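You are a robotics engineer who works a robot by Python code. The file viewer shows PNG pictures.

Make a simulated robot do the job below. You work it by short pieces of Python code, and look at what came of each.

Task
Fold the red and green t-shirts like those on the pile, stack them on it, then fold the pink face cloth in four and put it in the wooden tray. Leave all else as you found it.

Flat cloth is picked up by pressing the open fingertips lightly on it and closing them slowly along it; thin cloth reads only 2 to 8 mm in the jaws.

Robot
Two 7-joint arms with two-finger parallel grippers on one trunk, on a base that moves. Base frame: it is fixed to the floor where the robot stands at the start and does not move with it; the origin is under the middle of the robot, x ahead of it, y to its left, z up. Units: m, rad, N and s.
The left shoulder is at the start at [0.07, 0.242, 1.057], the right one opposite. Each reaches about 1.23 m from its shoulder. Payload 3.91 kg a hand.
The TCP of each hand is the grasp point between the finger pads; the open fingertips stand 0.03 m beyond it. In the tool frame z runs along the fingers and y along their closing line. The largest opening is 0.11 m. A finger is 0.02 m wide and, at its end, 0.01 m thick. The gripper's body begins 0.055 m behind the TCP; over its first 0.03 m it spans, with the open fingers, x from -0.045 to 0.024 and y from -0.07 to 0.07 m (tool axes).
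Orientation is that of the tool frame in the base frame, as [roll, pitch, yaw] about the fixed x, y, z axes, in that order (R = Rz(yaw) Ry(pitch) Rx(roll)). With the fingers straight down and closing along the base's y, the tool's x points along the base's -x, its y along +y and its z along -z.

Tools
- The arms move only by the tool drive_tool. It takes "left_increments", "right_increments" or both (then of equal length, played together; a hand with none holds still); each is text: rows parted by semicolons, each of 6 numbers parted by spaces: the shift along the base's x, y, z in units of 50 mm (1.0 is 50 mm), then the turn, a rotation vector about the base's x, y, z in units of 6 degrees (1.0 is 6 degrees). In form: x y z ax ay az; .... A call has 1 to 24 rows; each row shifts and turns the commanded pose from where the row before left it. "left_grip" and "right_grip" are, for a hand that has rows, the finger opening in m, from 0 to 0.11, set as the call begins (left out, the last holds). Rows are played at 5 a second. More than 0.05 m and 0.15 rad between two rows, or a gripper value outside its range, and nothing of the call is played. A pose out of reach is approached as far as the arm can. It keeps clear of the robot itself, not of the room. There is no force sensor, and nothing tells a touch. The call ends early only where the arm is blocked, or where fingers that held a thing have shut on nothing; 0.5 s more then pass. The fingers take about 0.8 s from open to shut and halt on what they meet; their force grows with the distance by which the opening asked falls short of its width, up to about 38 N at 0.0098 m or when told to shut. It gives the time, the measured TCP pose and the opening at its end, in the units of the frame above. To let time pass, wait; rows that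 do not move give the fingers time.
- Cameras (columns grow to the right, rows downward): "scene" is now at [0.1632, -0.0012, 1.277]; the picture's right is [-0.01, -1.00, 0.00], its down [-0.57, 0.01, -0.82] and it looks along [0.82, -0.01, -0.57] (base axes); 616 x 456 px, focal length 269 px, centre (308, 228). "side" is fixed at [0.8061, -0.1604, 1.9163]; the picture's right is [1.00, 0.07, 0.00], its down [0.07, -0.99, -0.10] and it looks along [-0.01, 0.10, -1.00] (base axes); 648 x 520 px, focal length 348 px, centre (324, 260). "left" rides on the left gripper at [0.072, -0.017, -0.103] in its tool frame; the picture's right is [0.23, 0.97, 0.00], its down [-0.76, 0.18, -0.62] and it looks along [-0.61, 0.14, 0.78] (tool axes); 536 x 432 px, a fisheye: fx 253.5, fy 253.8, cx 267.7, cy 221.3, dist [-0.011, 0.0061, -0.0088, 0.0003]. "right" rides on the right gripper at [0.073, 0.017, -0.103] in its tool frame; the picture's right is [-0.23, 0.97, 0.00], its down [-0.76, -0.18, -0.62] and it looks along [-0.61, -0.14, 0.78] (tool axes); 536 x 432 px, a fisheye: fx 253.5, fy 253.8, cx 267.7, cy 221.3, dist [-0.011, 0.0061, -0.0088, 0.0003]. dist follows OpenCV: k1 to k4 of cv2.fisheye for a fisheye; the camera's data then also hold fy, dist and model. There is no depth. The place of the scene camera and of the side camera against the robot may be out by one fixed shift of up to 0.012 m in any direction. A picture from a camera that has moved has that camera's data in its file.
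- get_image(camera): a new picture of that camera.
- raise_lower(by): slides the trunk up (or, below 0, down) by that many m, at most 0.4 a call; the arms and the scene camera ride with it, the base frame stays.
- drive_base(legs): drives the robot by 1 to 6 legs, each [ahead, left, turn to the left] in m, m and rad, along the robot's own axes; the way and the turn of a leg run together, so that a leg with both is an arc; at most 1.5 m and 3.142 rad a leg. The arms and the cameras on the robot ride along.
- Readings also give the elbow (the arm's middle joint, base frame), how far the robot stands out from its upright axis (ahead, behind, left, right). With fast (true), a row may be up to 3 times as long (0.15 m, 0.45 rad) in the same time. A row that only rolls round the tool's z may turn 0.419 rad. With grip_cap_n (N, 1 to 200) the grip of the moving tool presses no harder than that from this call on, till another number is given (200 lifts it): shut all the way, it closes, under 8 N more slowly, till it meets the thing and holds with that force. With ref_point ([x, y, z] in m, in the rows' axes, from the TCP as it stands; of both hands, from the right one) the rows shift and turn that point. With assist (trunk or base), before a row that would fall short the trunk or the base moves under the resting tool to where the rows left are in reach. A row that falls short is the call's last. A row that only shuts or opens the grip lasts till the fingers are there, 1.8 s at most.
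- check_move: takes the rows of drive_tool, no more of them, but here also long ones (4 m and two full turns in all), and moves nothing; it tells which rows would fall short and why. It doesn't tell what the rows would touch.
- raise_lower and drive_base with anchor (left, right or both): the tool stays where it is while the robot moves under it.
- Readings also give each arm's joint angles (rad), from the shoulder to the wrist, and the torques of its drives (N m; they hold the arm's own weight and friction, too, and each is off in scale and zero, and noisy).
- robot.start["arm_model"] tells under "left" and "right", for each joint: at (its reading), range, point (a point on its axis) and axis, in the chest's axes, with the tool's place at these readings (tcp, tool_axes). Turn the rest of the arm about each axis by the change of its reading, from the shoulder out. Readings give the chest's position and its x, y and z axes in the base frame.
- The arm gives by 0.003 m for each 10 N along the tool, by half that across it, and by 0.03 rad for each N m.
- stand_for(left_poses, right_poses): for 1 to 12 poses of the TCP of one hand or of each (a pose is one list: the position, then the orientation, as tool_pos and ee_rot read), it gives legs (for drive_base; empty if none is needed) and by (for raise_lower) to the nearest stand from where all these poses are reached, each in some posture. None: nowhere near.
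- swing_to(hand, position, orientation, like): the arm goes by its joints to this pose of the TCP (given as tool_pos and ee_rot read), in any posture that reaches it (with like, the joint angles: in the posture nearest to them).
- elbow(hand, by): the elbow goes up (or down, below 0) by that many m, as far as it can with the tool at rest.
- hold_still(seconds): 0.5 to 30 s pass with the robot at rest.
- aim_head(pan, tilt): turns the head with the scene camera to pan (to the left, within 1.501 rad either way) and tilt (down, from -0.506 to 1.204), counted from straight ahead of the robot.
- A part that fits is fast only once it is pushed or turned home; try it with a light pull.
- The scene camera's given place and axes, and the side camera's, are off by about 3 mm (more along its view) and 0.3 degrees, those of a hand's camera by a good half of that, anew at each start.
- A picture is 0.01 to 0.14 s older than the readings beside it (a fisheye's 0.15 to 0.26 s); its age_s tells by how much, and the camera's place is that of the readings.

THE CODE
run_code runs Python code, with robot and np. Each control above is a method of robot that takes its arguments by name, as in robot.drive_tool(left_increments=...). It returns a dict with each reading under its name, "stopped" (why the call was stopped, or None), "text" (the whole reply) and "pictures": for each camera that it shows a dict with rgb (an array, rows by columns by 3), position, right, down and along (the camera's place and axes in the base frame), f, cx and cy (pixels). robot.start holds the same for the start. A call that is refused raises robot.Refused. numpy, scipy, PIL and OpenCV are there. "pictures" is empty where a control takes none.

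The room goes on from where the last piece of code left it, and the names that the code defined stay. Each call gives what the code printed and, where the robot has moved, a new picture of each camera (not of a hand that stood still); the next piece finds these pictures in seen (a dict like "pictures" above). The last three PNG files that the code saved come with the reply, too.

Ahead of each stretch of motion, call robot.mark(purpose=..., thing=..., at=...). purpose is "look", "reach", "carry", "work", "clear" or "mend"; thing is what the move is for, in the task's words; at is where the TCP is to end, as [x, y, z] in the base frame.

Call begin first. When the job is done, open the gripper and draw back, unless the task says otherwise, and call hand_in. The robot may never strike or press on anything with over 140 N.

Request:
begin()

```text
The code runs in /workdir/runs/start0.
time_s: 0.0
left_tool_pos: [0.8819, 0.0356, 0.948]
left_ee_rot: [3.142, 0.0, 3.142]
left_finger_gap: 0.11
left_joint angles: [1.37, 0.363, -1.08, 1.443, 1.306, -1.946, 0.979]
left_joint torques: [42.53, -0.03, 16.67, 6.17, -0.16, -0.02, -0.47]
left_elbow: [0.58, 0.404, 0.972]
right_tool_pos: [0.7034, -0.5401, 0.9493]
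right_ee_rot: [-3.142, -0.002, -3.141]
right_finger_gap: 0.11
right_joint angles: [1.365, -0.354, 1.152, 1.829, 1.689, 1.95, 1.733]
right_joint torques: [49.85, -3.11, -20.29, 1.98, -0.19, 0.1, 0.32]
right_elbow: [0.581, -0.087, 0.966]
trunk travel left (down, up): [-0.502, 0.438]
robot x, y, heading: [0.0, -0.0011, 0.002]
stands out: [0.95, 0.27, 0.5, 0.61]
chest position: [0.0122, 0.0001, 1.0566]
chest axes: [[0.9999, -0.0001, -0.0115], [0.0001, 1.0, -0.0001], [0.0115, 0.0001, 0.9999]]
head pan, tilt: [-0.014, 0.597]
at 0 s; pictures: scene, right, left, side
```

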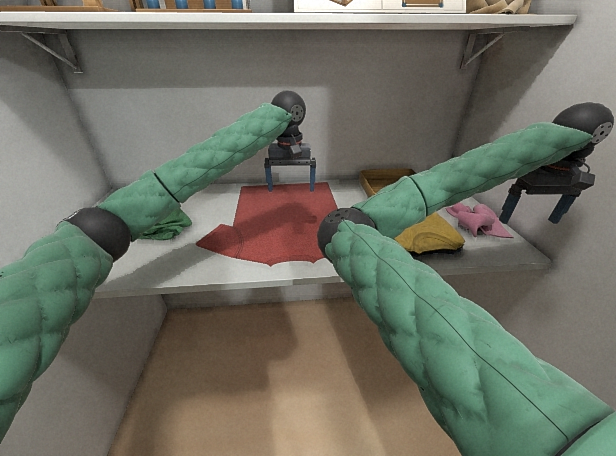

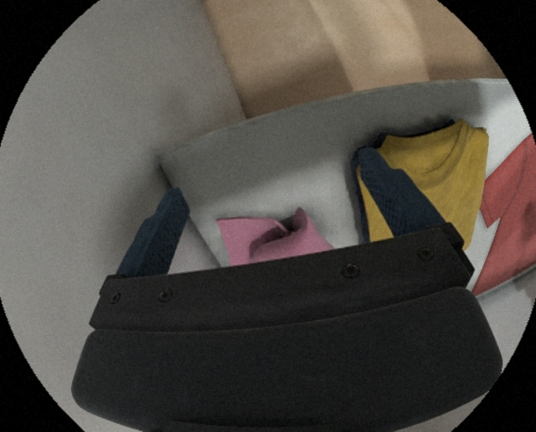

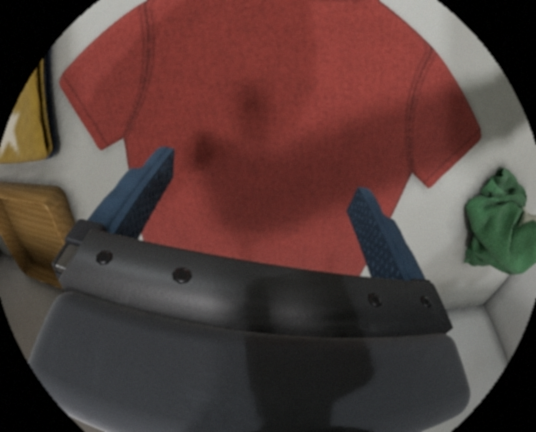

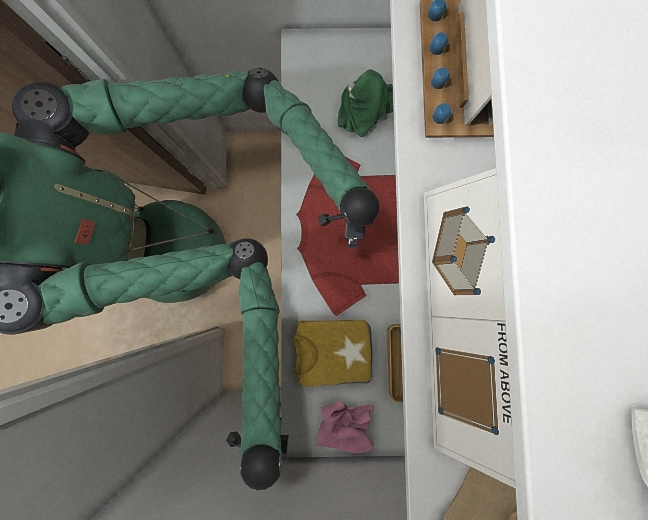

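```python
from PIL import Image
import cv2
print(robot.start.keys())
for k,v in robot.start.items():
    if k not in ('pictures','text'): print(k, v)
P=robot.start['pictures']
for c in P:
    print(c, {k:v for k,v in P[c].items() if k!='rgb'})
def up(img,name,box=None,s=3):
    im=Image.fromarray(img)
    if box: im=im.crop(box)
    im=im.resize((int(im.width*s),int(im.height*s)),Image.LANCZOS); im.save(name)
up(P['side']['rgb'],'a.png',(260,20,430,480),3)
up(P['scene']['rgb'],'b.png',(60,130,580,330),3)
```

```text
dict_keys(['stopped', 'text', 'time_s', 'left_tool_pos', 'left_ee_rot', 'left_finger_gap', 'left_joint angles', 'left_joint torques', 'left_elbow', 'right_tool_pos', 'right_ee_rot', 'right_finger_gap', 'right_joint angles', 'right_joint torques', 'right_elbow', 'trunk travel left (down, up)', 'robot x, y, heading', 'stands out', 'chest position', 'chest axes', 'head pan, tilt', 'pictures', 'arm_model'])
stopped None
time_s 0.0
left_tool_pos [0.8819, 0.0356, 0.948]
left_ee_rot [3.142, 0.0, 3.142]
left_finger_gap 0.11
left_joint angles [1.37, 0.363, -1.08, 1.443, 1.306, -1.946, 0.979]
left_joint torques [42.53, -0.03, 16.67, 6.17, -0.16, -0.02, -0.47]
left_elbow [0.58, 0.404, 0.972]
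right_tool_pos [0.7034, -0.5401, 0.9493]
right_ee_rot [-3.142, -0.002, -3.141]
right_finger_gap 0.11
right_joint angles [1.365, -0.354, 1.152, 1.829, 1.689, 1.95, 1.733]
right_joint torques [49.85, -3.11, -20.29, 1.98, -0.19, 0.1, 0.32]
right_elbow [0.581, -0.087, 0.966]
trunk travel left (down, up) [-0.502, 0.438]
robot x, y, heading [0.0, -0.0011, 0.002]
stands out [0.95, 0.27, 0.5, 0.61]
chest position [0.0122, 0.0001, 1.0566]
chest axes [[0.9999, -0.0001, -0.0115], [0.0001, 1.0, -0.0001], [0.0115, 0.0001, 0.9999]]
head pan, tilt [-0.014, 0.597]
arm_model {'left': {'at': [1.37096, 0.36373, -1.08088, 1.44339, 1.30498, -1.94639, 0.97948], 'range': [[-1.15192, 2.96706], [-0.40143, 2.56563], [-2.56563, 2.56563], [0.03491, 2.51327], [-2.86234, 2.86234], [-2.00713, 2.00713], [-3.00197, 3.00197]], 'point': [[0.0578, 0.1557, 0.0015], [0.0578, 0.2424, 0.0015], [0.2067, 0.3001, -0.0269], [0.569, 0.4041, -0.0782], [0.6824, 0.2977, -0.0262], [0.8555, 0.0353, 0.1021], [0.8567, 0.0354, 0.0471]], 'axis': [[0.0, -1.0, -0.0001], [0.1873, -0.0001, 0.9823], [-0.9181, -0.3557, 0.175], [-0.0008, -0.4397, -0.8981], [-0.5099, 0.7728, -0.3779], [-0.8302, -0.5571, -0.019], [-0.0224, -0.0007, 0.9997]], 'slides': [False, False, False, False, False, False, False], 'tcp': [0.8597, 0.0355, -0.0878], 'tool_axes': [[-0.9997, 0.0003, -0.0224], [0.0003, 1.0, 0.0007], [0.0224, 0.0007, -0.9997]]}, 'right': {'at': [1.36572, -0.3543, 1.15227, 1.82928, 1.6893, 1.94953, 1.73276], 'range': [[-1.15192, 2.96706], [-0.40143, 2.56563], [-2.56563, 2.56563], [0.03491, 2.51327], [-2.86234, 2.86234], [-2.00713, 2.00713], [-3.00197, 3.00197]], 'point': [[0.0578, -0.156, 0.0014], [0.0578, -0.2426, 0.0014], [0.2071, -0.1864, -0.0279], [0.57, -0.0868, -0.0836], [0.6292, -0.229, -0.0274], [0.6771, -0.5404, 0.0991], [0.6783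, -0.5403, 0.0441]], 'axis': [[0.0, -1.0, -0.0001], [-0.1924, 0.0001, -0.9813], [0.9204, 0.347, -0.1804], [-0.0374, -0.381, -0.9238], [0.1411, -0.9172, 0.3726], [0.9868, 0.1606, 0.0218], [0.022, 0.0004, -0.9998]], 'slides': [False, False, False, False, False, False, False], 'tcp': [0.6813, -0.5403, -0.0908], 'tool_axes': [[-0.9998, 0.0006, -0.022], [0.0006, 1.0, 0.0004], [0.022, 0.0004, -0.9998]]}}
scene {'position': array([ 1.632e-01, -1.200e-03,  1.277e+00]), 'right': array([-1.370e-02, -9.999e-01,  3.000e-04]), 'down': array([-0.571 ,  0.0076, -0.8209]), 'along': array([ 0.8208, -0.0115, -0.571 ]), 'f': 268.7, 'cx': 308.0, 'cy': 228.0, 'age_s': 0.101}
right {'position': array([ 0.631 , -0.5236,  1.0523]), 'right': array([2.285e-01, 9.735e-01, 8.000e-04]), 'down': array([ 0.7617, -0.1794,  0.6227]), 'along': array([ 0.6064, -0.1416, -0.7824]), 'f': 253.5, 'cx': 267.7, 'cy': 221.3, 'fy': 253.8, 'dist': array([-0.011 ,  0.0061, -0.0088,  0.0003]), 'model': 'fisheye', 'age_s': 0.207}
left {'position': array([0.8103, 0.0188, 1.0508]), 'right': array([-0.226 ,  0.9741,  0.0012]), 'down': array([0.7618, 0.176 , 0.6236]), 'along': array([ 0.6071,  0.142 , -0.7818]), 'f': 253.5, 'cx': 267.7, 'cy': 221.3, 'fy': 253.8, 'dist': array([-0.011 ,  0.0061, -0.0088,  0.0003]), 'model': 'fisheye', 'age_s': 0.194}
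side {'position': array([ 0.8061, -0.1604,  1.9163]), 'right': array([0.9978, 0.0658, 0.    ]), 'down': array([ 0.0654, -0.993 , -0.0983]), 'along': array([-0.0065,  0.0981, -0.9952]), 'f': 347.5, 'cx': 324.0, 'cy': 260.0, 'age_s': 0.127}
at 0 s; pictures: a.png, b.png
```

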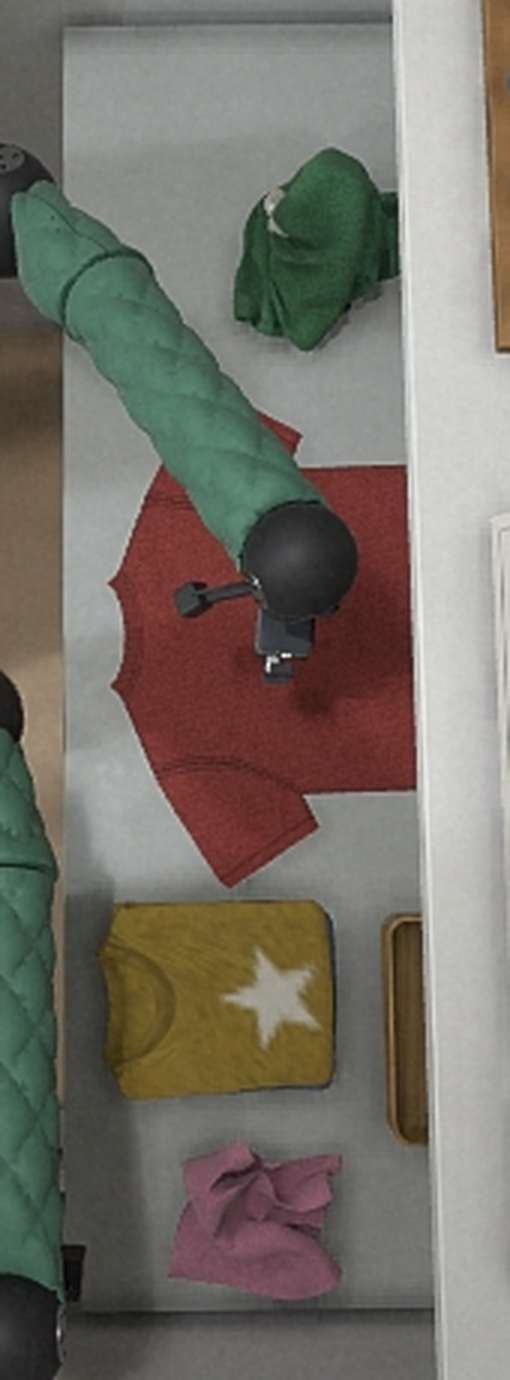

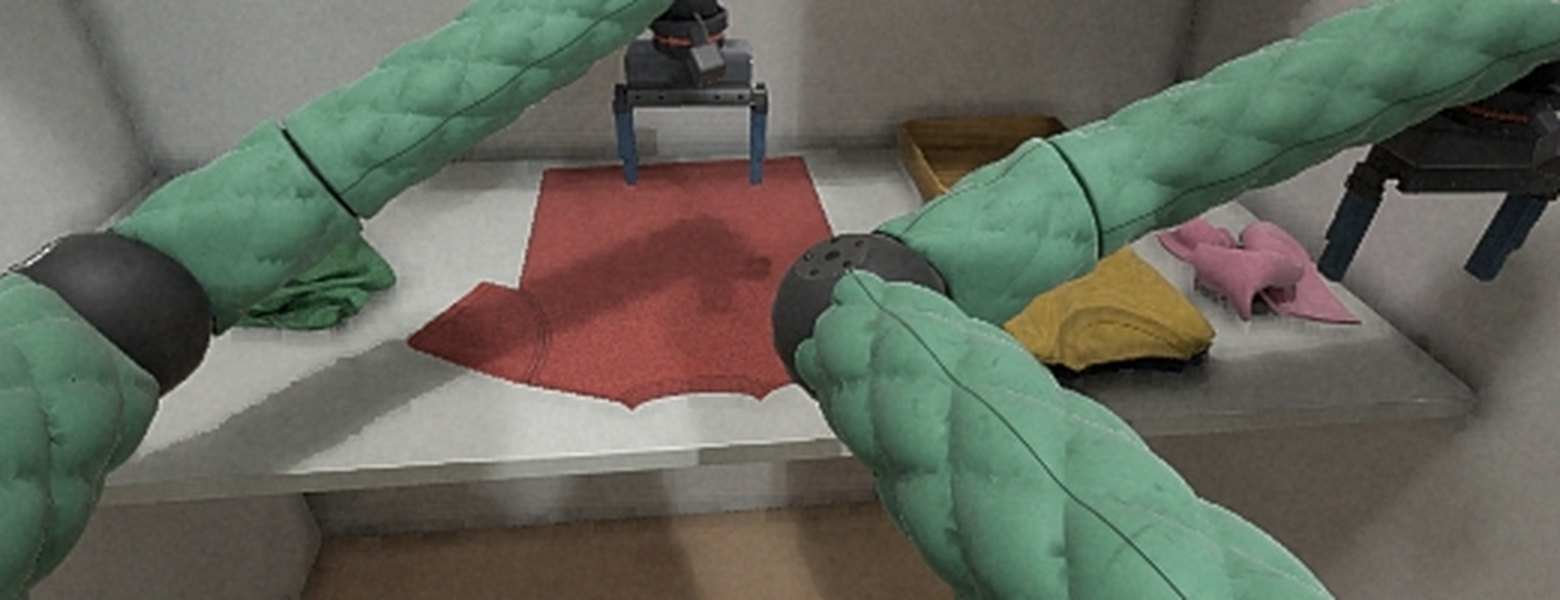

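```python
def ray(p,u,v):
    if p.get('model')=='fisheye':
        K=np.array([[p['f'],0,p['cx']],[0,p['fy'],p['cy']],[0,0,1.]])
        xd=np.array([(u-p['cx'])/p['f'],(v-p['cy'])/p['fy']]); td=np.linalg.norm(xd)
        k=p['dist']; th=td
        for i in range(20):
            f=th*(1+k[0]*th**2+k[1]*th**4+k[2]*th**6+k[3]*th**8)-td
            df=1+3*k[0]*th**2+5*k[1]*th**4+7*k[2]*th**6+9*k[3]*th**8
            th-=f/df
        d=np.array([*(xd/max(td,1e-9)*np.sin(th)),np.cos(th)])
    else:
        d=np.array([(u-p['cx'])/p['f'],(v-p['cy'])/p['f'],1.])
    w=d[0]*np.array(p['right'])+d[1]*np.array(p['down'])+d[2]*np.array(p['along'])
    return np.array(p['position']),w/np.linalg.norm(w)
def onz(p,u,v,z):
    o,d=ray(p,u,v); return o+d*(z-o[2])/d[2]
def proj(p,X):
    X=np.asarray(X,float)-p['position']
    x=X@np.array(p['right']);y=X@np.array(p['down']);z=X@np.array(p['along'])
    if p.get('model')=='fisheye':
        r=np.hypot(x,y); th=np.arctan2(r,z);k=p['dist']
        td=th*(1+k[0]*th**2+k[1]*th**4+k[2]*th**6+k[3]*th**8)
        r=np.maximum(r,1e-9)
        return np.stack([p['cx']+p['f']*td*x/r,p['cy']+p['fy']*td*y/r],-1)
    return np.stack([p['cx']+p['f']*x/z,p['cy']+p['f']*y/z],-1)
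def tri(*obs):
    A=np.zeros((3,3));b=np.zeros(3);R=[]
    for p,u,v in obs:
        o,d=ray(p,u,v);M=np.eye(3)-np.outer(d,d);A+=M;b+=M@o;R.append((o,M))
    X=np.linalg.solve(A,b)
    return X.round(4),[round(float(np.linalg.norm(M@(X-o))),4) for o,M in R]
S=P['side'];C=P['scene'];L=P['left'];Rr=P['right']
sa=lambda u,v:(S,260+u/3-0.5+1/6,20+v/3-0.5+1/6)
sb=lambda u,v:(C,60+u/3-1/3,130+v/3-1/3)
print('neck L',tri(sa(108,583),sb(633,409)))
print('neck R',tri(sa(111,686),sb(760,402)))
print('sleeve L inner',tri(sa(303,436),sb(484,282),(L,428,187)))
print('sleeve R outer',tri(sa(231,889),(L,60,80)))
print('sleeve R inner',tri(sa(319,826),(L,101,149)))
print('sleeve L outer',tri(sb(408,343),(L,481,133)))
print('table corner',tri(sa(64,1310),sb(1475,398),(Rr,160,157)))
print('pink corner',tri(sa(169,1275),sb(1362,323),(Rr,216,218)))
```

```text
neck L (array([0.6949, 0.0942, 0.7854]), [0.0034, 0.0034])
neck R (array([ 0.706 , -0.0192,  0.7822]), [0.0032, 0.0032])
sleeve L inner (array([0.9045, 0.2774, 0.7816]), [0.0049, 0.0013, 0.004])
sleeve R outer (array([ 0.8524, -0.2262,  0.7956]), [0.0015, 0.0015])
sleeve R inner (array([ 0.9392, -0.1539,  0.8052]), [0.0004, 0.0004])
sleeve L outer (array([0.7981, 0.3248, 0.7802]), [0.0001, 0.0001])
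table corner (array([ 0.7074, -0.6739,  0.7811]), [0.0046, 0.0035, 0.0062])
pink corner (array([ 0.8108, -0.6323,  0.7882]), [0.0071, 0.0037, 0.0051])
at 0 s; pictures: none, as the robot has not moved
```

```python
from PIL import ImageDraw
ZT=0.782
def ortho(p,name=None,z=None,xr=(0.6,1.35),yr=(-0.75,0.85),s=900,grid=0.05,pts=None,gain=1.0):
    # picture: up = +x, left = +y
    z=ZT if z is None else z
    H=int((xr[1]-xr[0])*s);W=int((yr[1]-yr[0])*s)
    xs=xr[1]-(np.arange(H)+.5)/s; ys=yr[1]-(np.arange(W)+.5)/s
    X=np.stack([np.repeat(xs[:,None],W,1),np.repeat(ys[None],H,0),np.full((H,W),z)],-1)
    uv=proj(p,X).astype(np.float32)
    im=cv2.remap(p['rgb'],uv[...,0],uv[...,1],cv2.INTER_CUBIC)
    if gain!=1: im=np.clip(im.astype(float)*gain,0,255).astype(np.uint8)
    I=Image.fromarray(im)
    d=ImageDraw.Draw(I,'RGBA')
    if grid:
        for x in np.arange(np.ceil(xr[0]/grid-1e-6)*grid,xr[1],grid):
            r=(xr[1]-x)*s; d.line([(0,r),(W,r)],fill=(0,255,255,55)); d.text((2,r-11),'%.2f'%x,fill=(255,255,0,255))
        for y in np.arange(np.ceil(yr[0]/grid-1e-6)*grid,yr[1],grid):
            c=(yr[1]-y)*s; d.line([(c,0),(c,H)],fill=(0,255,255,55)); d.text((c+2,2),'%.2f'%y,fill=(255,255,0,255))
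    if pts is not None:
        for q in pts:
            c=(yr[1]-q[1])*s;r=(xr[1]-q[0])*s; d.ellipse([c-3,r-3,c+3,r+3],outline=(255,255,255,255),fill=(0,0,255,255))
    if name: I.save(name)
    return I
ortho(S,'a.png');ortho(C,'b.png');ortho(L,'c.png')
print(onz(S,400,200,1.6))
```

```text
[ 0.87090761 -0.06858955  1.6       ]
at 0 s; pictures: a.png, b.png, c.png
```

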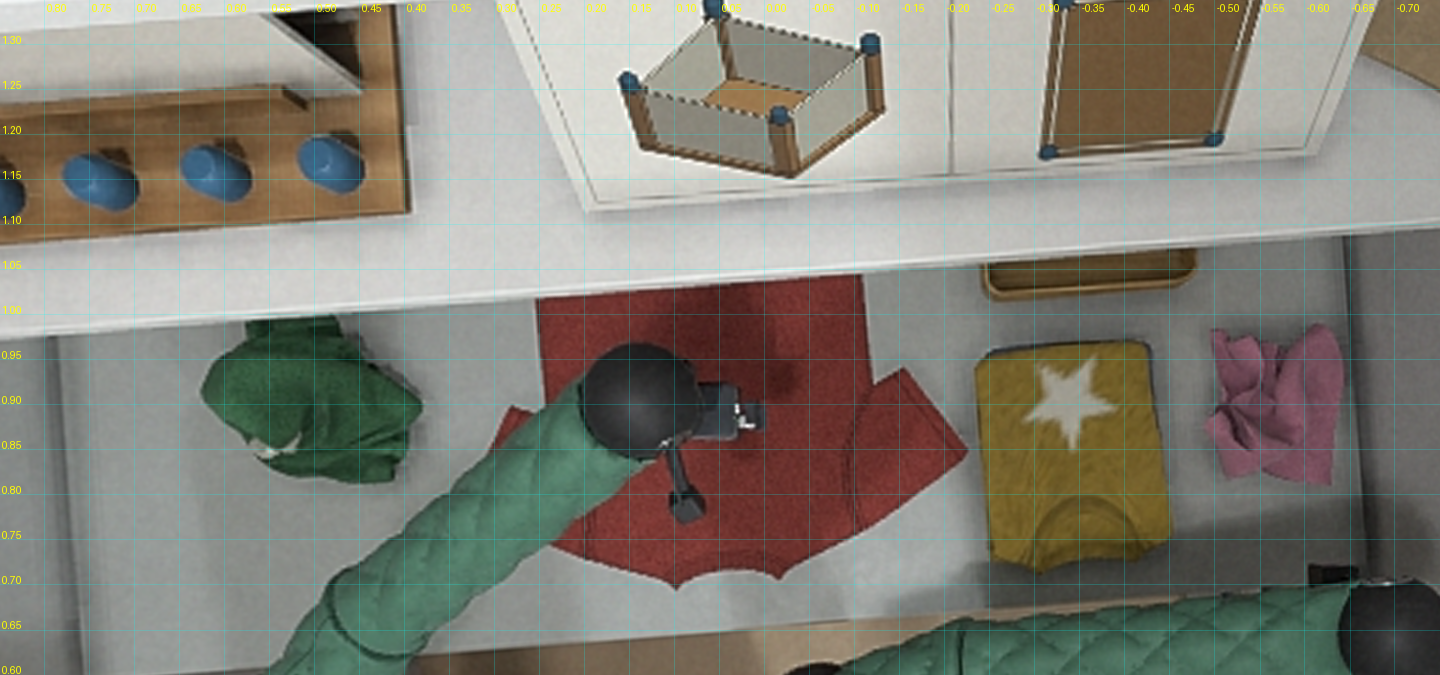

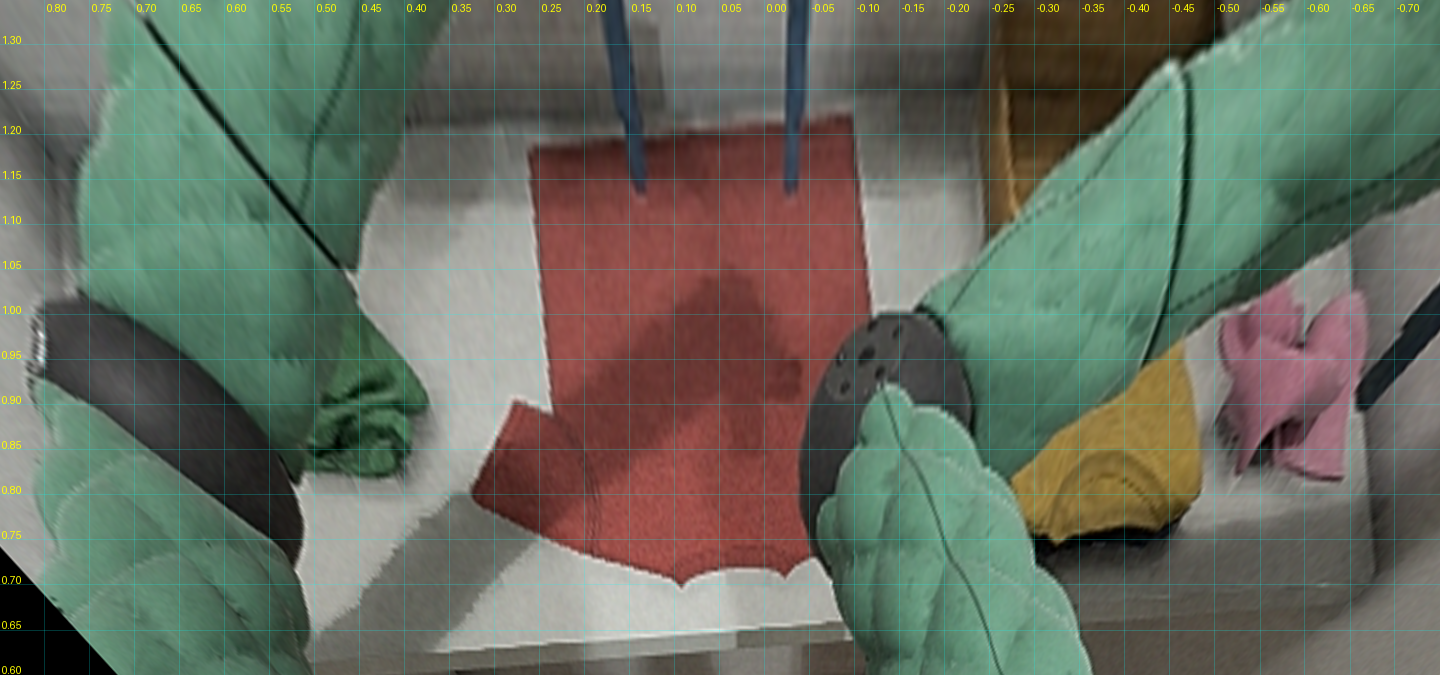

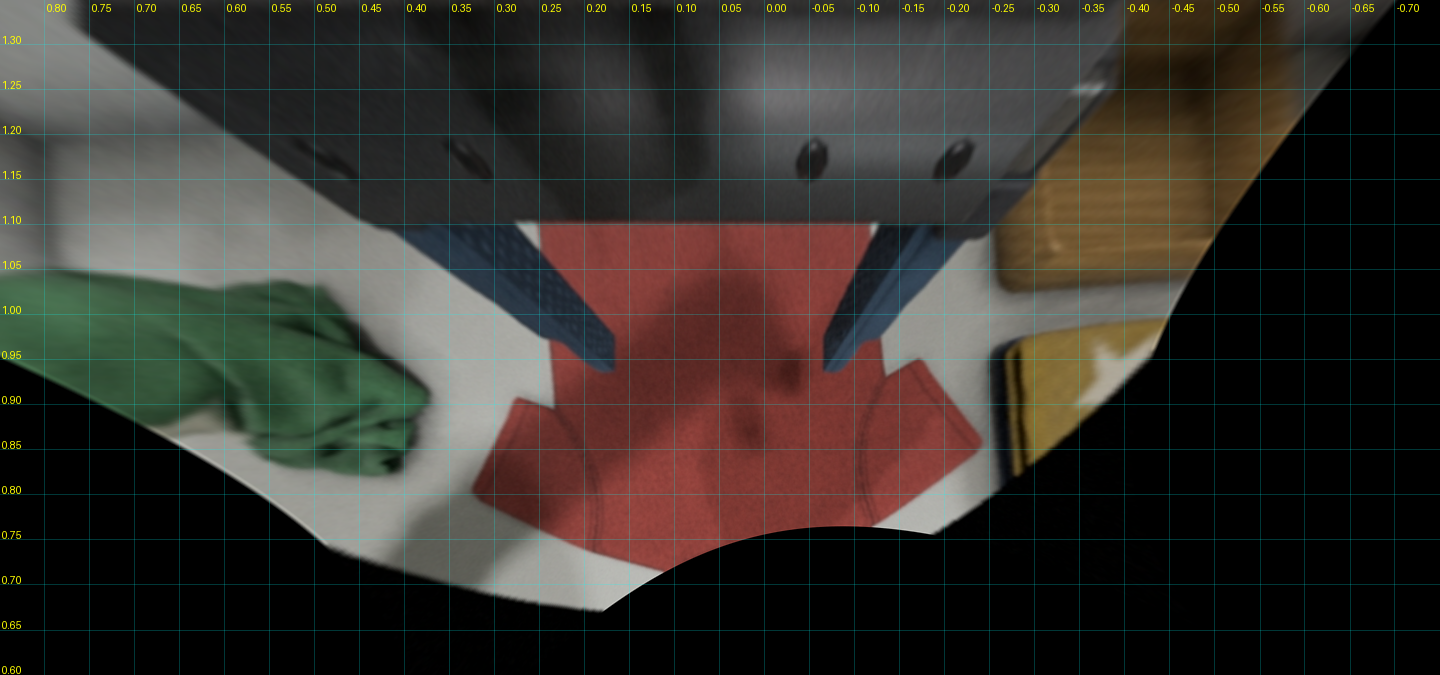

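```python
up(S['rgb'],'a.png',(0,0,330,520),2.6)
up(L['rgb'],'b.png',(0,30,130,300),4)
up(Rr['rgb'],'c.png',(200,90,530,290),4)
for uv in [(222,328),(222,388),(205,193),(226,186),(226,131),(282,131),(282,400)]:
    print(uv,onz(S,*uv,0).round(3))
# shelf front edge : plane from side camera and rays from the scene camera
def plane(p,a,b):
    o,d1=ray(p,*a);o,d2=ray(p,*b);n=np.cross(d1,d2);return o,n/np.linalg.norm(n)
o,n=plane(S,(391,10),(407,510))
for uv in [(100,13),(300,13),(500,14),(100,26),(300,26),(500,25)]:
    o2,d=ray(C,*uv);t=(o-o2)@n/(d@n);print(uv,(o2+t*d).round(3))
```

```text
(222, 328) [ 0.265 -0.379  0.   ]
(222, 388) [ 0.295 -0.694  0.   ]
(205, 193) [0.098 0.364 0.   ]
(226, 186) [0.212 0.412 0.   ]
(226, 131) [0.182 0.735 0.   ]
(282, 131) [0.504 0.757 0.   ]
(282, 400) [ 0.62  -0.734 -0.   ]
(100, 13) [0.89  0.426 1.325]
(300, 13) [0.922 0.006 1.328]
(500, 14) [ 0.957 -0.46   1.329]
(100, 26) [0.894 0.438 1.304]
(300, 26) [0.927 0.006 1.305]
(500, 25) [ 0.963 -0.472  1.309]
at 0 s; pictures: a.png, b.png, c.png
```

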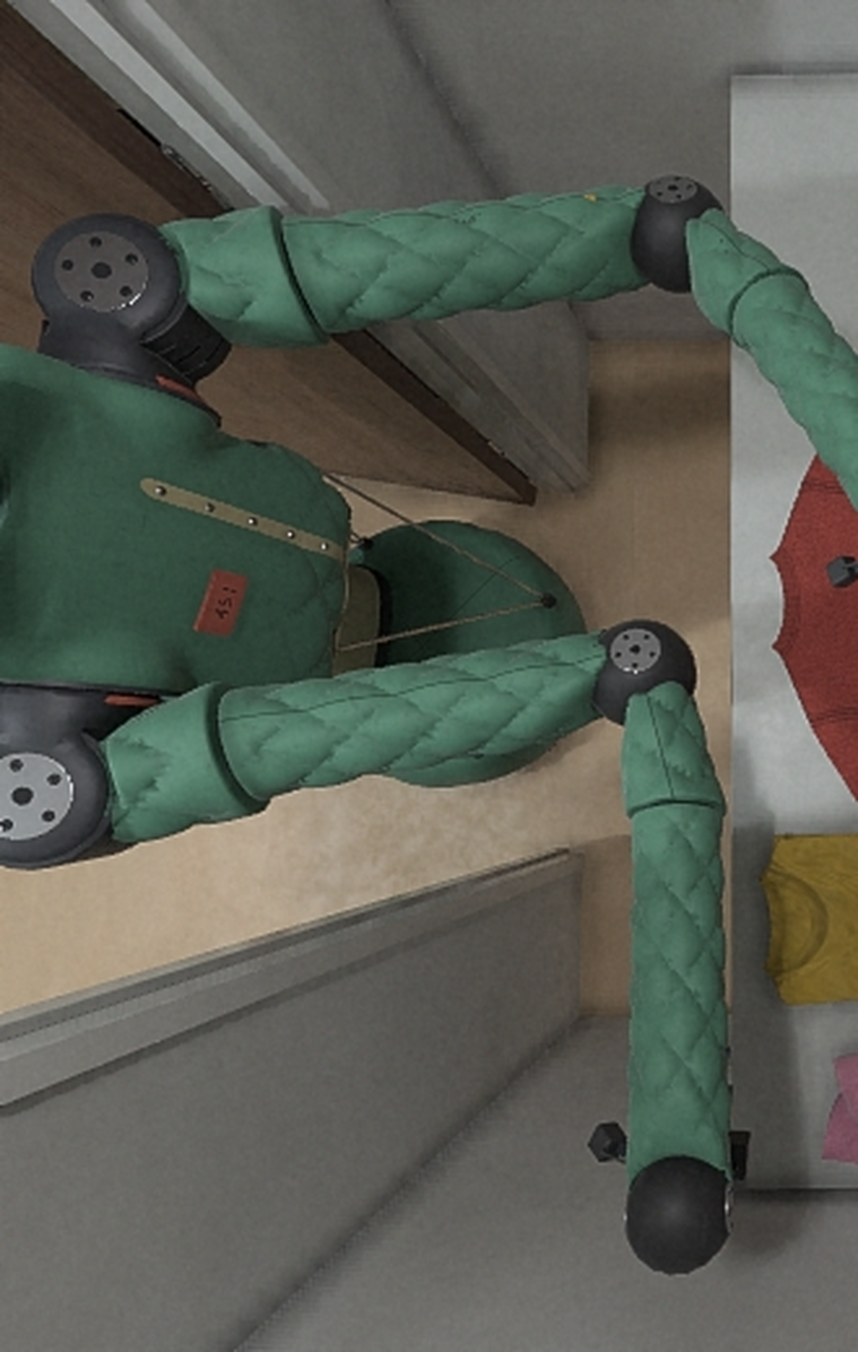

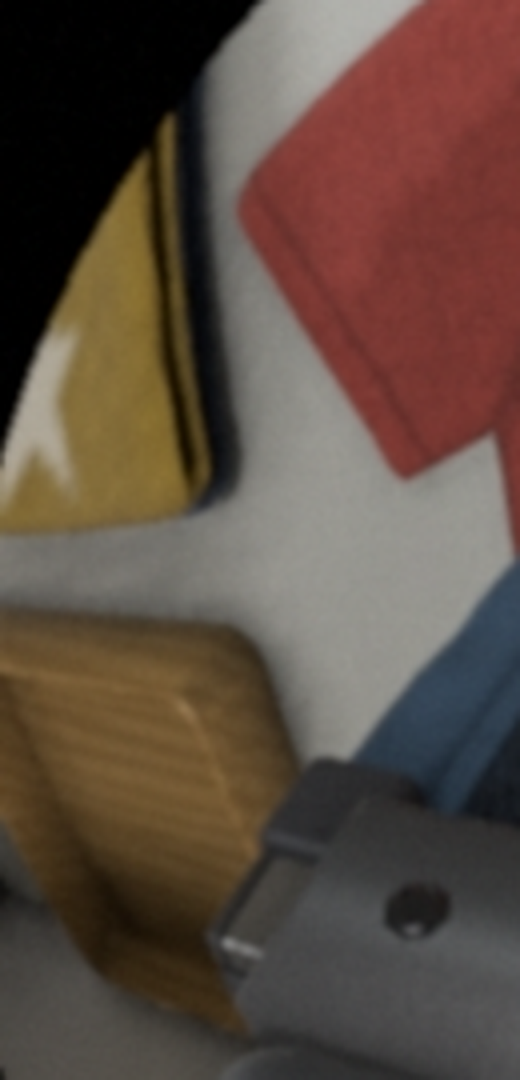

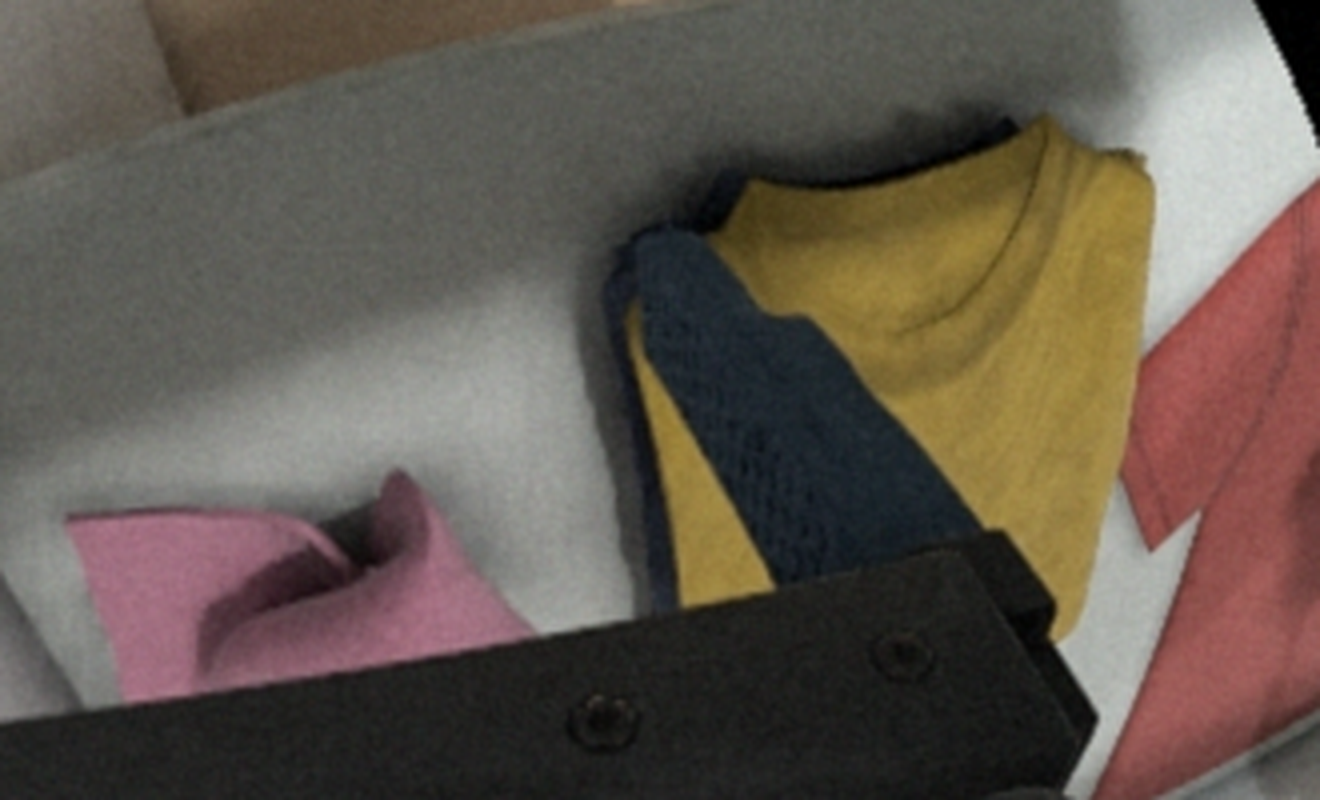

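```python
from scipy.spatial.transform import Rotation as Rot, Slerp
from scipy.optimize import least_squares
AM=robot.start['arm_model']
st=dict(robot.start)
def fk(h,q,chest=None,axes=None):
    m=AM[h];R=np.eye(3);t=np.zeros(3);pts=[]
    for i in range(7):
        p=np.array(m['point'][i]);a=np.array(m['axis'][i]);a=a/np.linalg.norm(a)
        pts.append(R@p+t)
        Ri=Rot.from_rotvec(a*(q[i]-m['at'][i])).as_matrix()
        t=R@(p-Ri@p)+t;R=R@Ri
    tcp=R@np.array(m['tcp'])+t;Rt=R@np.array(m['tool_axes']).T
    c=np.array(st['chest position'] if chest is None else chest);A=np.array(st['chest axes'] if axes is None else axes).T
    return c+A@tcp,A@Rt,np.array([c+A@p for p in pts])
for h in ('left','right'):
    p,R,pts=fk(h,st[h+'_joint angles']);print(p,Rot.from_matrix(R).as_euler('xyz'),pts.round(3))
r=robot.check_move(left_increments='2 2 -1 0 0 0; 2 2 -1 0 0 0;2 0 0 0 0 0',right_increments='0 4 0 0 0 0;0 4 0 0 0 0;0 0 0 0 0 0')
print(r)
print([a for a in dir(robot) if not a.startswith('_')])
```

```text
[0.87064808 0.03490955 0.95854493] [-3.14040025  0.00951399  3.14014036] [[0.07  0.156 1.057]
 [0.07  0.242 1.057]
 [0.219 0.3   1.027]
 [0.58  0.404 0.971]
 [0.694 0.297 1.022]
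 [0.869 0.035 1.148]
 [0.869 0.035 1.093]]
[ 0.69224898 -0.54035012  0.95771173] [3.14116734 0.00941627 3.14055848] [[ 0.07  -0.156  1.057]
 [ 0.07  -0.243  1.057]
 [ 0.219 -0.186  1.026]
 [ 0.581 -0.087  0.966]
 [ 0.641 -0.229  1.022]
 [ 0.69  -0.54   1.148]
 [ 0.691 -0.54   1.093]]
{'stopped': None, 'text': "left hand would fall short: row 3 (row 3: the arm is stretched; short by 0.068 m and 0.0 rad; no clear posture reaches the last pose from here; it does with the base 0.2 m ahead and 0.0 to the left; with assist the robot looks for a place from which the rows are in reach)\nright hand would fall short: row 1, 2, 3 (row 1: the arm would meet the robot's body; short by 0.175 m and 0.0 rad; another posture of the arm reaches the last pose; with assist the robot looks for a place from which the rows are in reach)", 'left hand would fall short': 'row 3 (row 3: the arm is stretched; short by 0.068 m and 0.0 rad; no clear posture reaches the last pose from here; it does with the base 0.2 m ahead and 0.0 to the left; with assist the robot looks for a place from which the rows are in reach)', 'right hand would fall short': "row 1, 2, 3 (row 1: the arm would meet the robot's body; short by 0.175 m and 0.0 rad; another posture of the arm reaches the last pose; with assist the robot looks for a place from which the rows are in reach)", 'pictures': {}}
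['Refused', 'start']
at 0 s; pictures: scene, side
```

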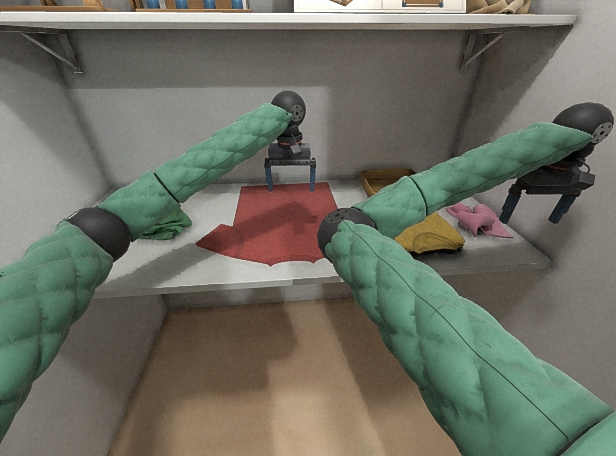

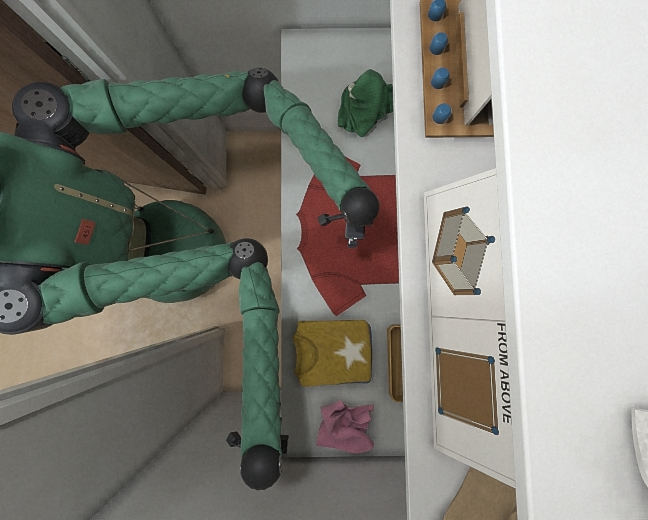

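```python
def Rof(e): return Rot.from_euler('xyz',e).as_matrix()
def tips(h,s=None):
    s=s or st
    R=Rof(s[h+'_ee_rot']);p=np.array(s[h+'_tool_pos']);g=s[h+'_finger_gap']/2+0.005
    return [p+R@np.array([0,sg*g,0.03]) for sg in(1,-1)]
def mark_img(p,pts,name,box=None,s=3):
    im=Image.fromarray(p['rgb']);box=box or (0,0,im.width,im.height)
    im=im.crop(box);im=im.resize((int(im.width*s),int(im.height*s)),Image.LANCZOS);d=ImageDraw.Draw(im)
    for X in pts:
        u,v=proj(p,X);u=(u+.5-box[0])*s;v=(v+.5-box[1])*s
        d.line([(u-5,v),(u+5,v)],fill=(0,255,0));d.line([(u,v-5),(u,v+5)],fill=(0,255,0))
    im.save(name)
mark_img(C,tips('left')+tips('right'),'a.png',(240,130,600,240),4)
mark_img(L,tips('left'),'b.png',None,2.5)
def avg(cam,n=4):
    ps=[robot.get_image(camera=cam) for i in range(n)]
    ps=[(p['pictures'][cam] if 'pictures' in p else p) for p in ps]
    q=dict(ps[-1]);q['rgb']=np.mean([p['rgb'].astype(float) for p in ps],0).round().astype(np.uint8);return q
S0=avg('side',6)
up(S0['rgb'],'c.png',(280,300,410,465),7)
```

```text
at 0 s; pictures: a.png, b.png, c.png
```

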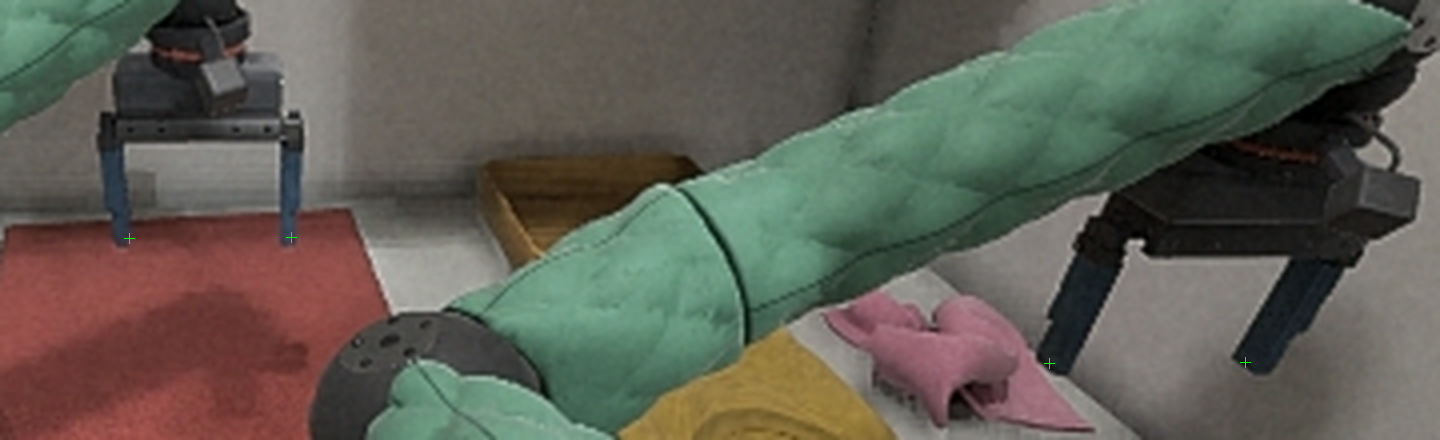

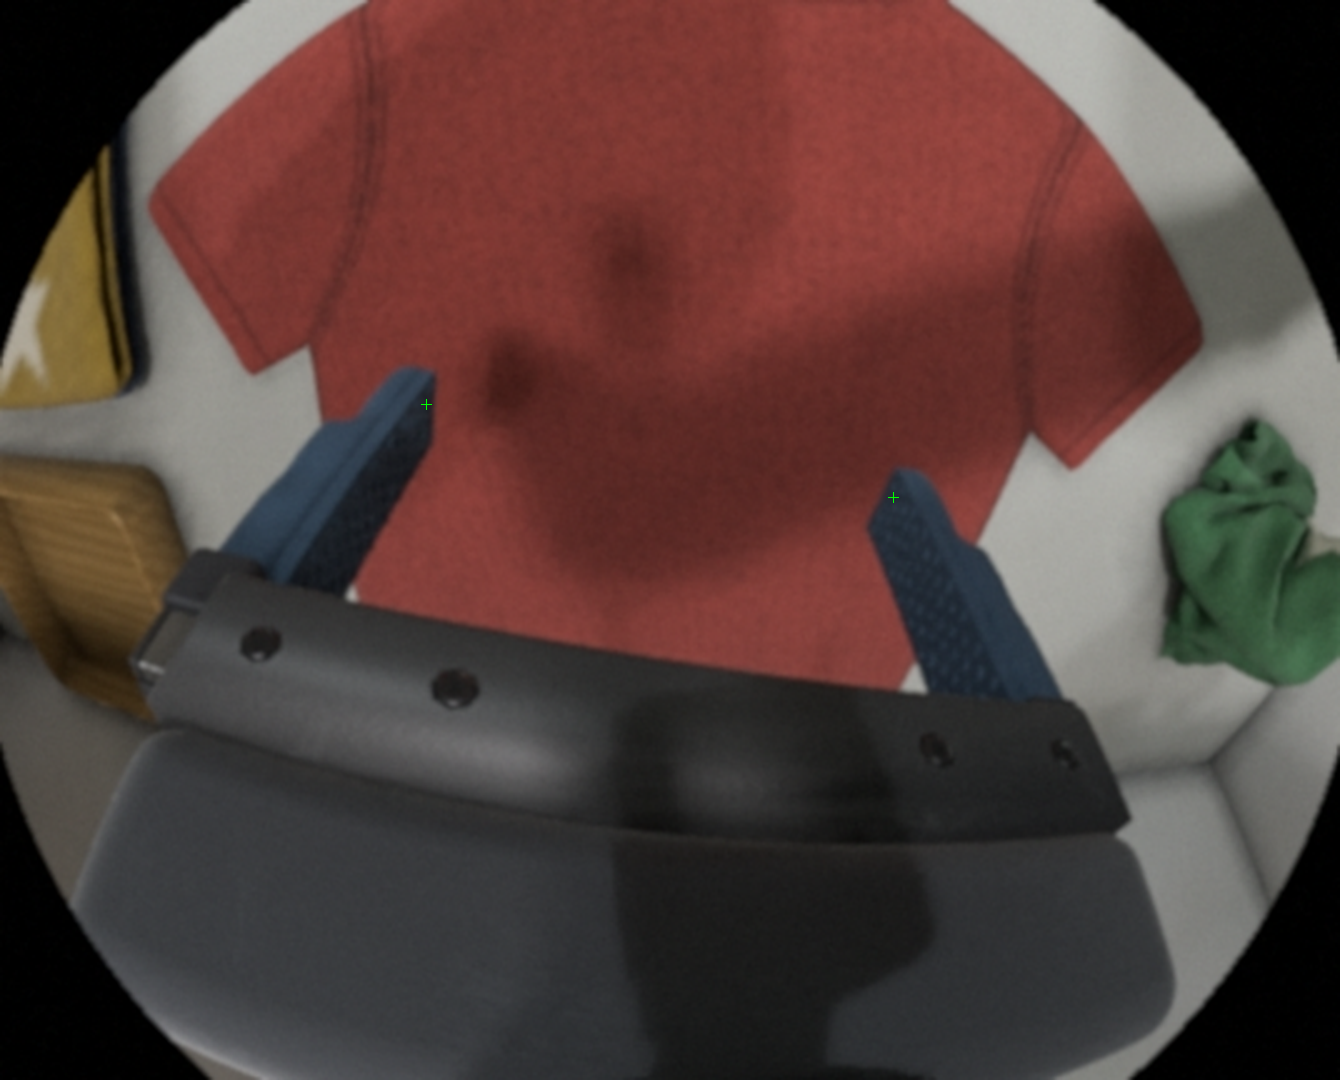

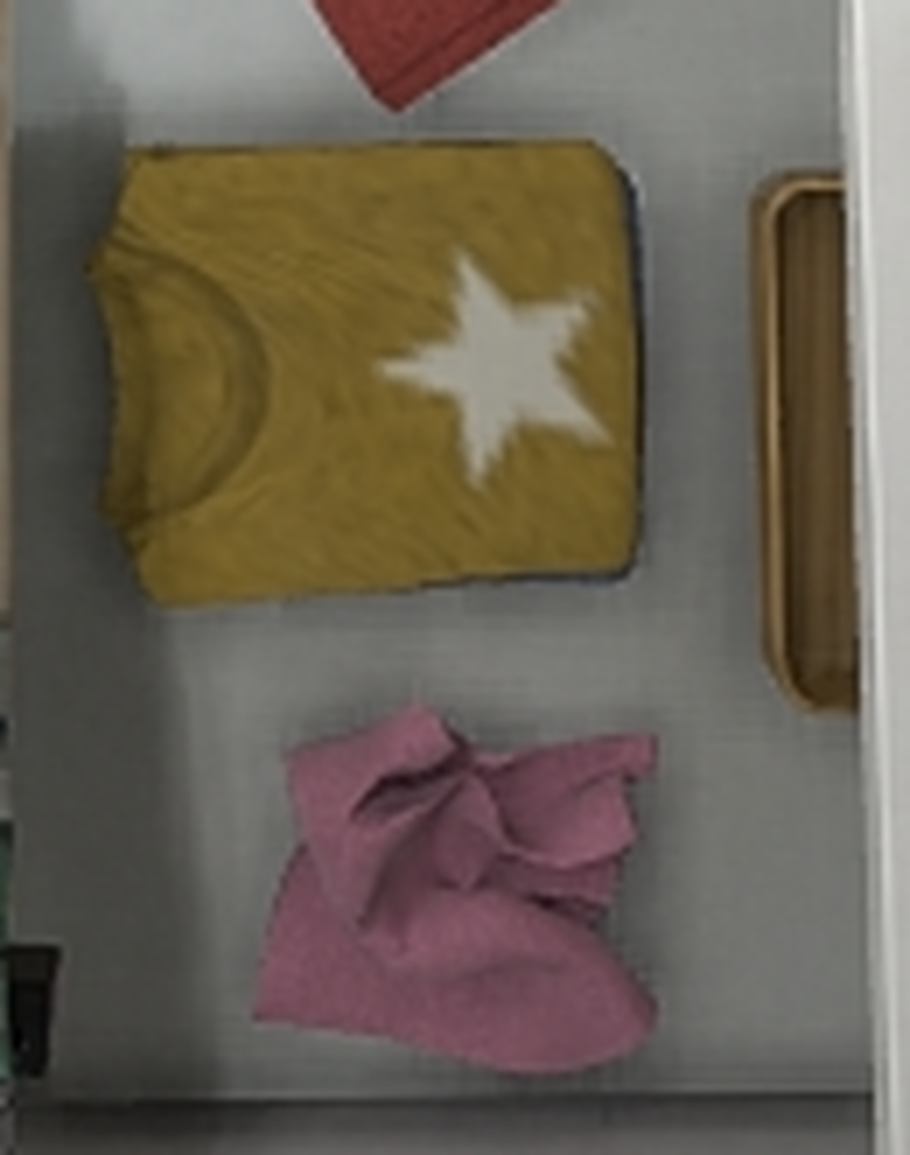

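```python
TH=np.radians(3.8)
RZ=lambda a:Rot.from_euler('z',a).as_matrix()
def toroom(X): return np.asarray(X)@RZ(TH)
def tobase(X): return np.asarray(X)@RZ(TH).T
BOX={'ljamb':([0.12,0.39,0],[0.245,2,2.5]),'door':([-0.7,0.355,0],[0.125,0.42,2.1]),'rjamb':([0.12,-2,0],[0.245,-0.39,2.5]),
 'lwall':([0.2,0.715,0],[2,2,2.5]),'rwall':([0.2,-2,0],[2,-0.712,2.5]),'back':([1.222,-2,0],[2,2,2.5]),'shelf':([0.915,-2,1.295],[2,2,1.75]),'table':([0.645,-2,0.74],[2,2,0.78]),
 'lbr':([0.98,0.50,1.12],[2,0.6,1.3]),'rbr':([0.98,-0.64,1.12],[2,-0.52,1.3])}
def bdist(Xr,b):
    d=np.maximum(np.maximum(np.array(b[0])-Xr,Xr-np.array(b[1])),0);return np.linalg.norm(d,axis=-1)
def spheres(pts,p,R):
    sh,el,wr=pts[1],pts[3],pts[5]
    out=[(sh,0.07,'sh')]
    for t in np.linspace(.15,1,9): out.append((sh+(el-sh)*t,0.06,'up'))
    for t in np.linspace(.1,1,9): out.append((el+(wr-el)*t,0.052,'fa'))
    out.append((p+R@[0,0,-0.14],0.045,'hand'))
    for y in(-.045,.045): out.append((p+R@[-0.01,y,-0.08],0.035,'hand'))
    out.append((p+R@[0.08,0,-0.115],0.028,'cam'))
    return out
def clear(pts,p,R):
    sp=spheres(pts,p,R);X=toroom(np.array([s[0] for s in sp]));r=np.array([s[1] for s in sp])
    best=(9,'','')
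    for k,b in BOX.items():
        d=bdist(X,b)-r;i=d.argmin()
        if d[i]<best[0]:best=(round(float(d[i]),3),k,sp[i][2])
    return best
def armarm(a,b):
    A=spheres(*a);B=spheres(*b)
    XA=np.array([s[0] for s in A]);XB=np.array([s[0] for s in B]);D=np.linalg.norm(XA[:,None]-XB[None],axis=-1)-np.array([s[1] for s in A])[:,None]-np.array([s[1] for s in B])[None]
    i,j=np.unravel_index(D.argmin(),D.shape);return round(float(D[i,j]),3),A[i][2],B[j][2]
# fast fk
def rod(a,t):
    K=np.array([[0,-a[2],a[1]],[a[2],0,-a[0]],[-a[1],a[0],0]]);return np.eye(3)+np.sin(t)*K+(1-np.cos(t))*K@K
MP={h:(np.array(AM[h]['point']),np.array(AM[h]['axis'])/np.linalg.norm(AM[h]['axis'],axis=1)[:,None],np.array(AM[h]['at']),np.array(AM[h]['tcp']),np.array(AM[h]['tool_axes']).T,np.array(AM[h]['range'])) for h in('left','right')}
def fk(h,q,chest=None,axes=None,jac=False):
    Pn,Ax,at,tc,ta,rg=MP[h];R=np.eye(3);t=np.zeros(3);pts=[];axs=[]
    for i in range(7):
        pts.append(R@Pn[i]+t);axs.append(R@Ax[i]);Ri=rod(Ax[i],q[i]-at[i]);t=R@(Pn[i]-Ri@Pn[i])+t;R=R@Ri
    c=np.array(st['chest position'] if chest is None else chest);A=np.array(st['chest axes'] if axes is None else axes).T
    p=c+A@(R@tc+t);pts=c+np.array(pts)@A.T;Rt=A@R@ta
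    if jac:
        axs=np.array(axs)@A.T;J=np.vstack([np.cross(axs,p-pts).T,axs.T]);return p,Rt,pts,J,axs
    return p,Rt,pts
def swivel(h,pts):
    sh,el,wr=pts[1],pts[3],pts[5];n=(wr-sh)/np.linalg.norm(wr-sh)
    upv=np.array([0,0,1.])-n*n[2];upv/=np.linalg.norm(upv);out=np.cross(upv,n)*(1 if h=='left' else -1)
    e=el-sh;return np.arctan2(e@upv,e@out)   # 0 = outward, +90 = up
OFF=np.array([0.011,0,-0.009])
def ik(h,p,R,sw,q0,chest=None):
    rg=MP[h][5]
    def f(q):
        a,B,pts=fk(h,q,chest);d=(swivel(h,pts)-sw+np.pi)%(2*np.pi)-np.pi
        return np.r_[a+OFF-p,0.3*Rot.from_matrix(B@R.T).as_rotvec(),0.05*d]
    r=least_squares(f,np.clip(q0,rg[:,0]+.02,rg[:,1]-.02),bounds=(rg[:,0]+.01,rg[:,1]-.01),max_nfev=40,xtol=1e-5,ftol=1e-6)
    return r.x,np.linalg.norm(r.fun)
RD=Rof([np.pi,0,np.pi])
def Rt(yaw=0,pitch=0,roll=0):
    # degrees; yaw about z; pitch>0: fingers lean ahead (+x of the yawed frame); roll>0: fingers lean to the left
    return RZ(np.radians(yaw))@Rot.from_euler('y',-np.radians(pitch)).as_matrix()@Rot.from_euler('x',np.radians(roll)).as_matrix()@RD
QL=np.array(st['left_joint angles']);QR=np.array([1.37,0.363,1.08,1.443,-1.306,-1.946,-0.979])
for h,q in(('left',QL),('right',st['right_joint angles'])):
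    p,R,pts=fk(h,q);print(h,np.degrees(swivel(h,pts)),clear(pts,p,R))
for q in ([1.37,0.363,1.08,1.443,-1.306,-1.946,-0.979],[1.37,0.363,-1.08,1.443,1.306,-1.946,0.979],[1.37,0.363,-1.08,1.443,1.306,1.946,0.979],[1.37,0.363,-1.08,1.443,-1.836,1.946,-2.16]):
    p,R,pts=fk('right',q);print(p.round(3),pts[3].round(3),Rot.from_matrix(R).as_euler('xyz').round(2))
for uv in [(80,72),(70,35),(462,70),(470,35),(505,35),(25,35)]:
    o,d=ray(C,*uv);dr=toroom(d);orr=toroom(o);print(uv,(orr+dr*(1.222-orr[0])/dr[0]).round(3),(orr+dr*(1.3-orr[2])/dr[2]).round(3))
```

```text
left -25.442291483702597 (0.046, 'door', 'up')
right -158.60308735149533 (0.046, 'rwall', 'hand')
[ 0.537 -0.932  1.026] [ 0.557 -0.465  0.976] [-3.01  0.06  2.43]
[ 0.871 -0.035  0.959] [ 0.58  -0.404  0.971] [ 3.14  0.01 -3.14]
[ 0.795 -0.143  1.287] [ 0.58  -0.404  0.971] [-0.67 -0.39  2.1 ]
[ 0.871 -0.035  0.959] [ 0.58  -0.404  0.971] [3.14 0.01 3.14]
(80, 72) [1.222 0.644 1.195] [-0.133 -0.195  1.3  ]
(70, 35) [1.222 0.628 1.292] [1.788 0.97  1.3  ]
(462, 70) [ 1.222 -0.647  1.193] [-0.126  0.161  1.3  ]
(470, 35) [ 1.222 -0.64   1.294] [ 1.604 -0.867  1.3  ]
(505, 35) [ 1.222 -0.764  1.294] [ 1.588 -1.024  1.3  ]
(25, 35) [1.222 0.756 1.292] [1.81  1.183 1.3  ]
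at 0 s; pictures: none, as the robot has not moved
```

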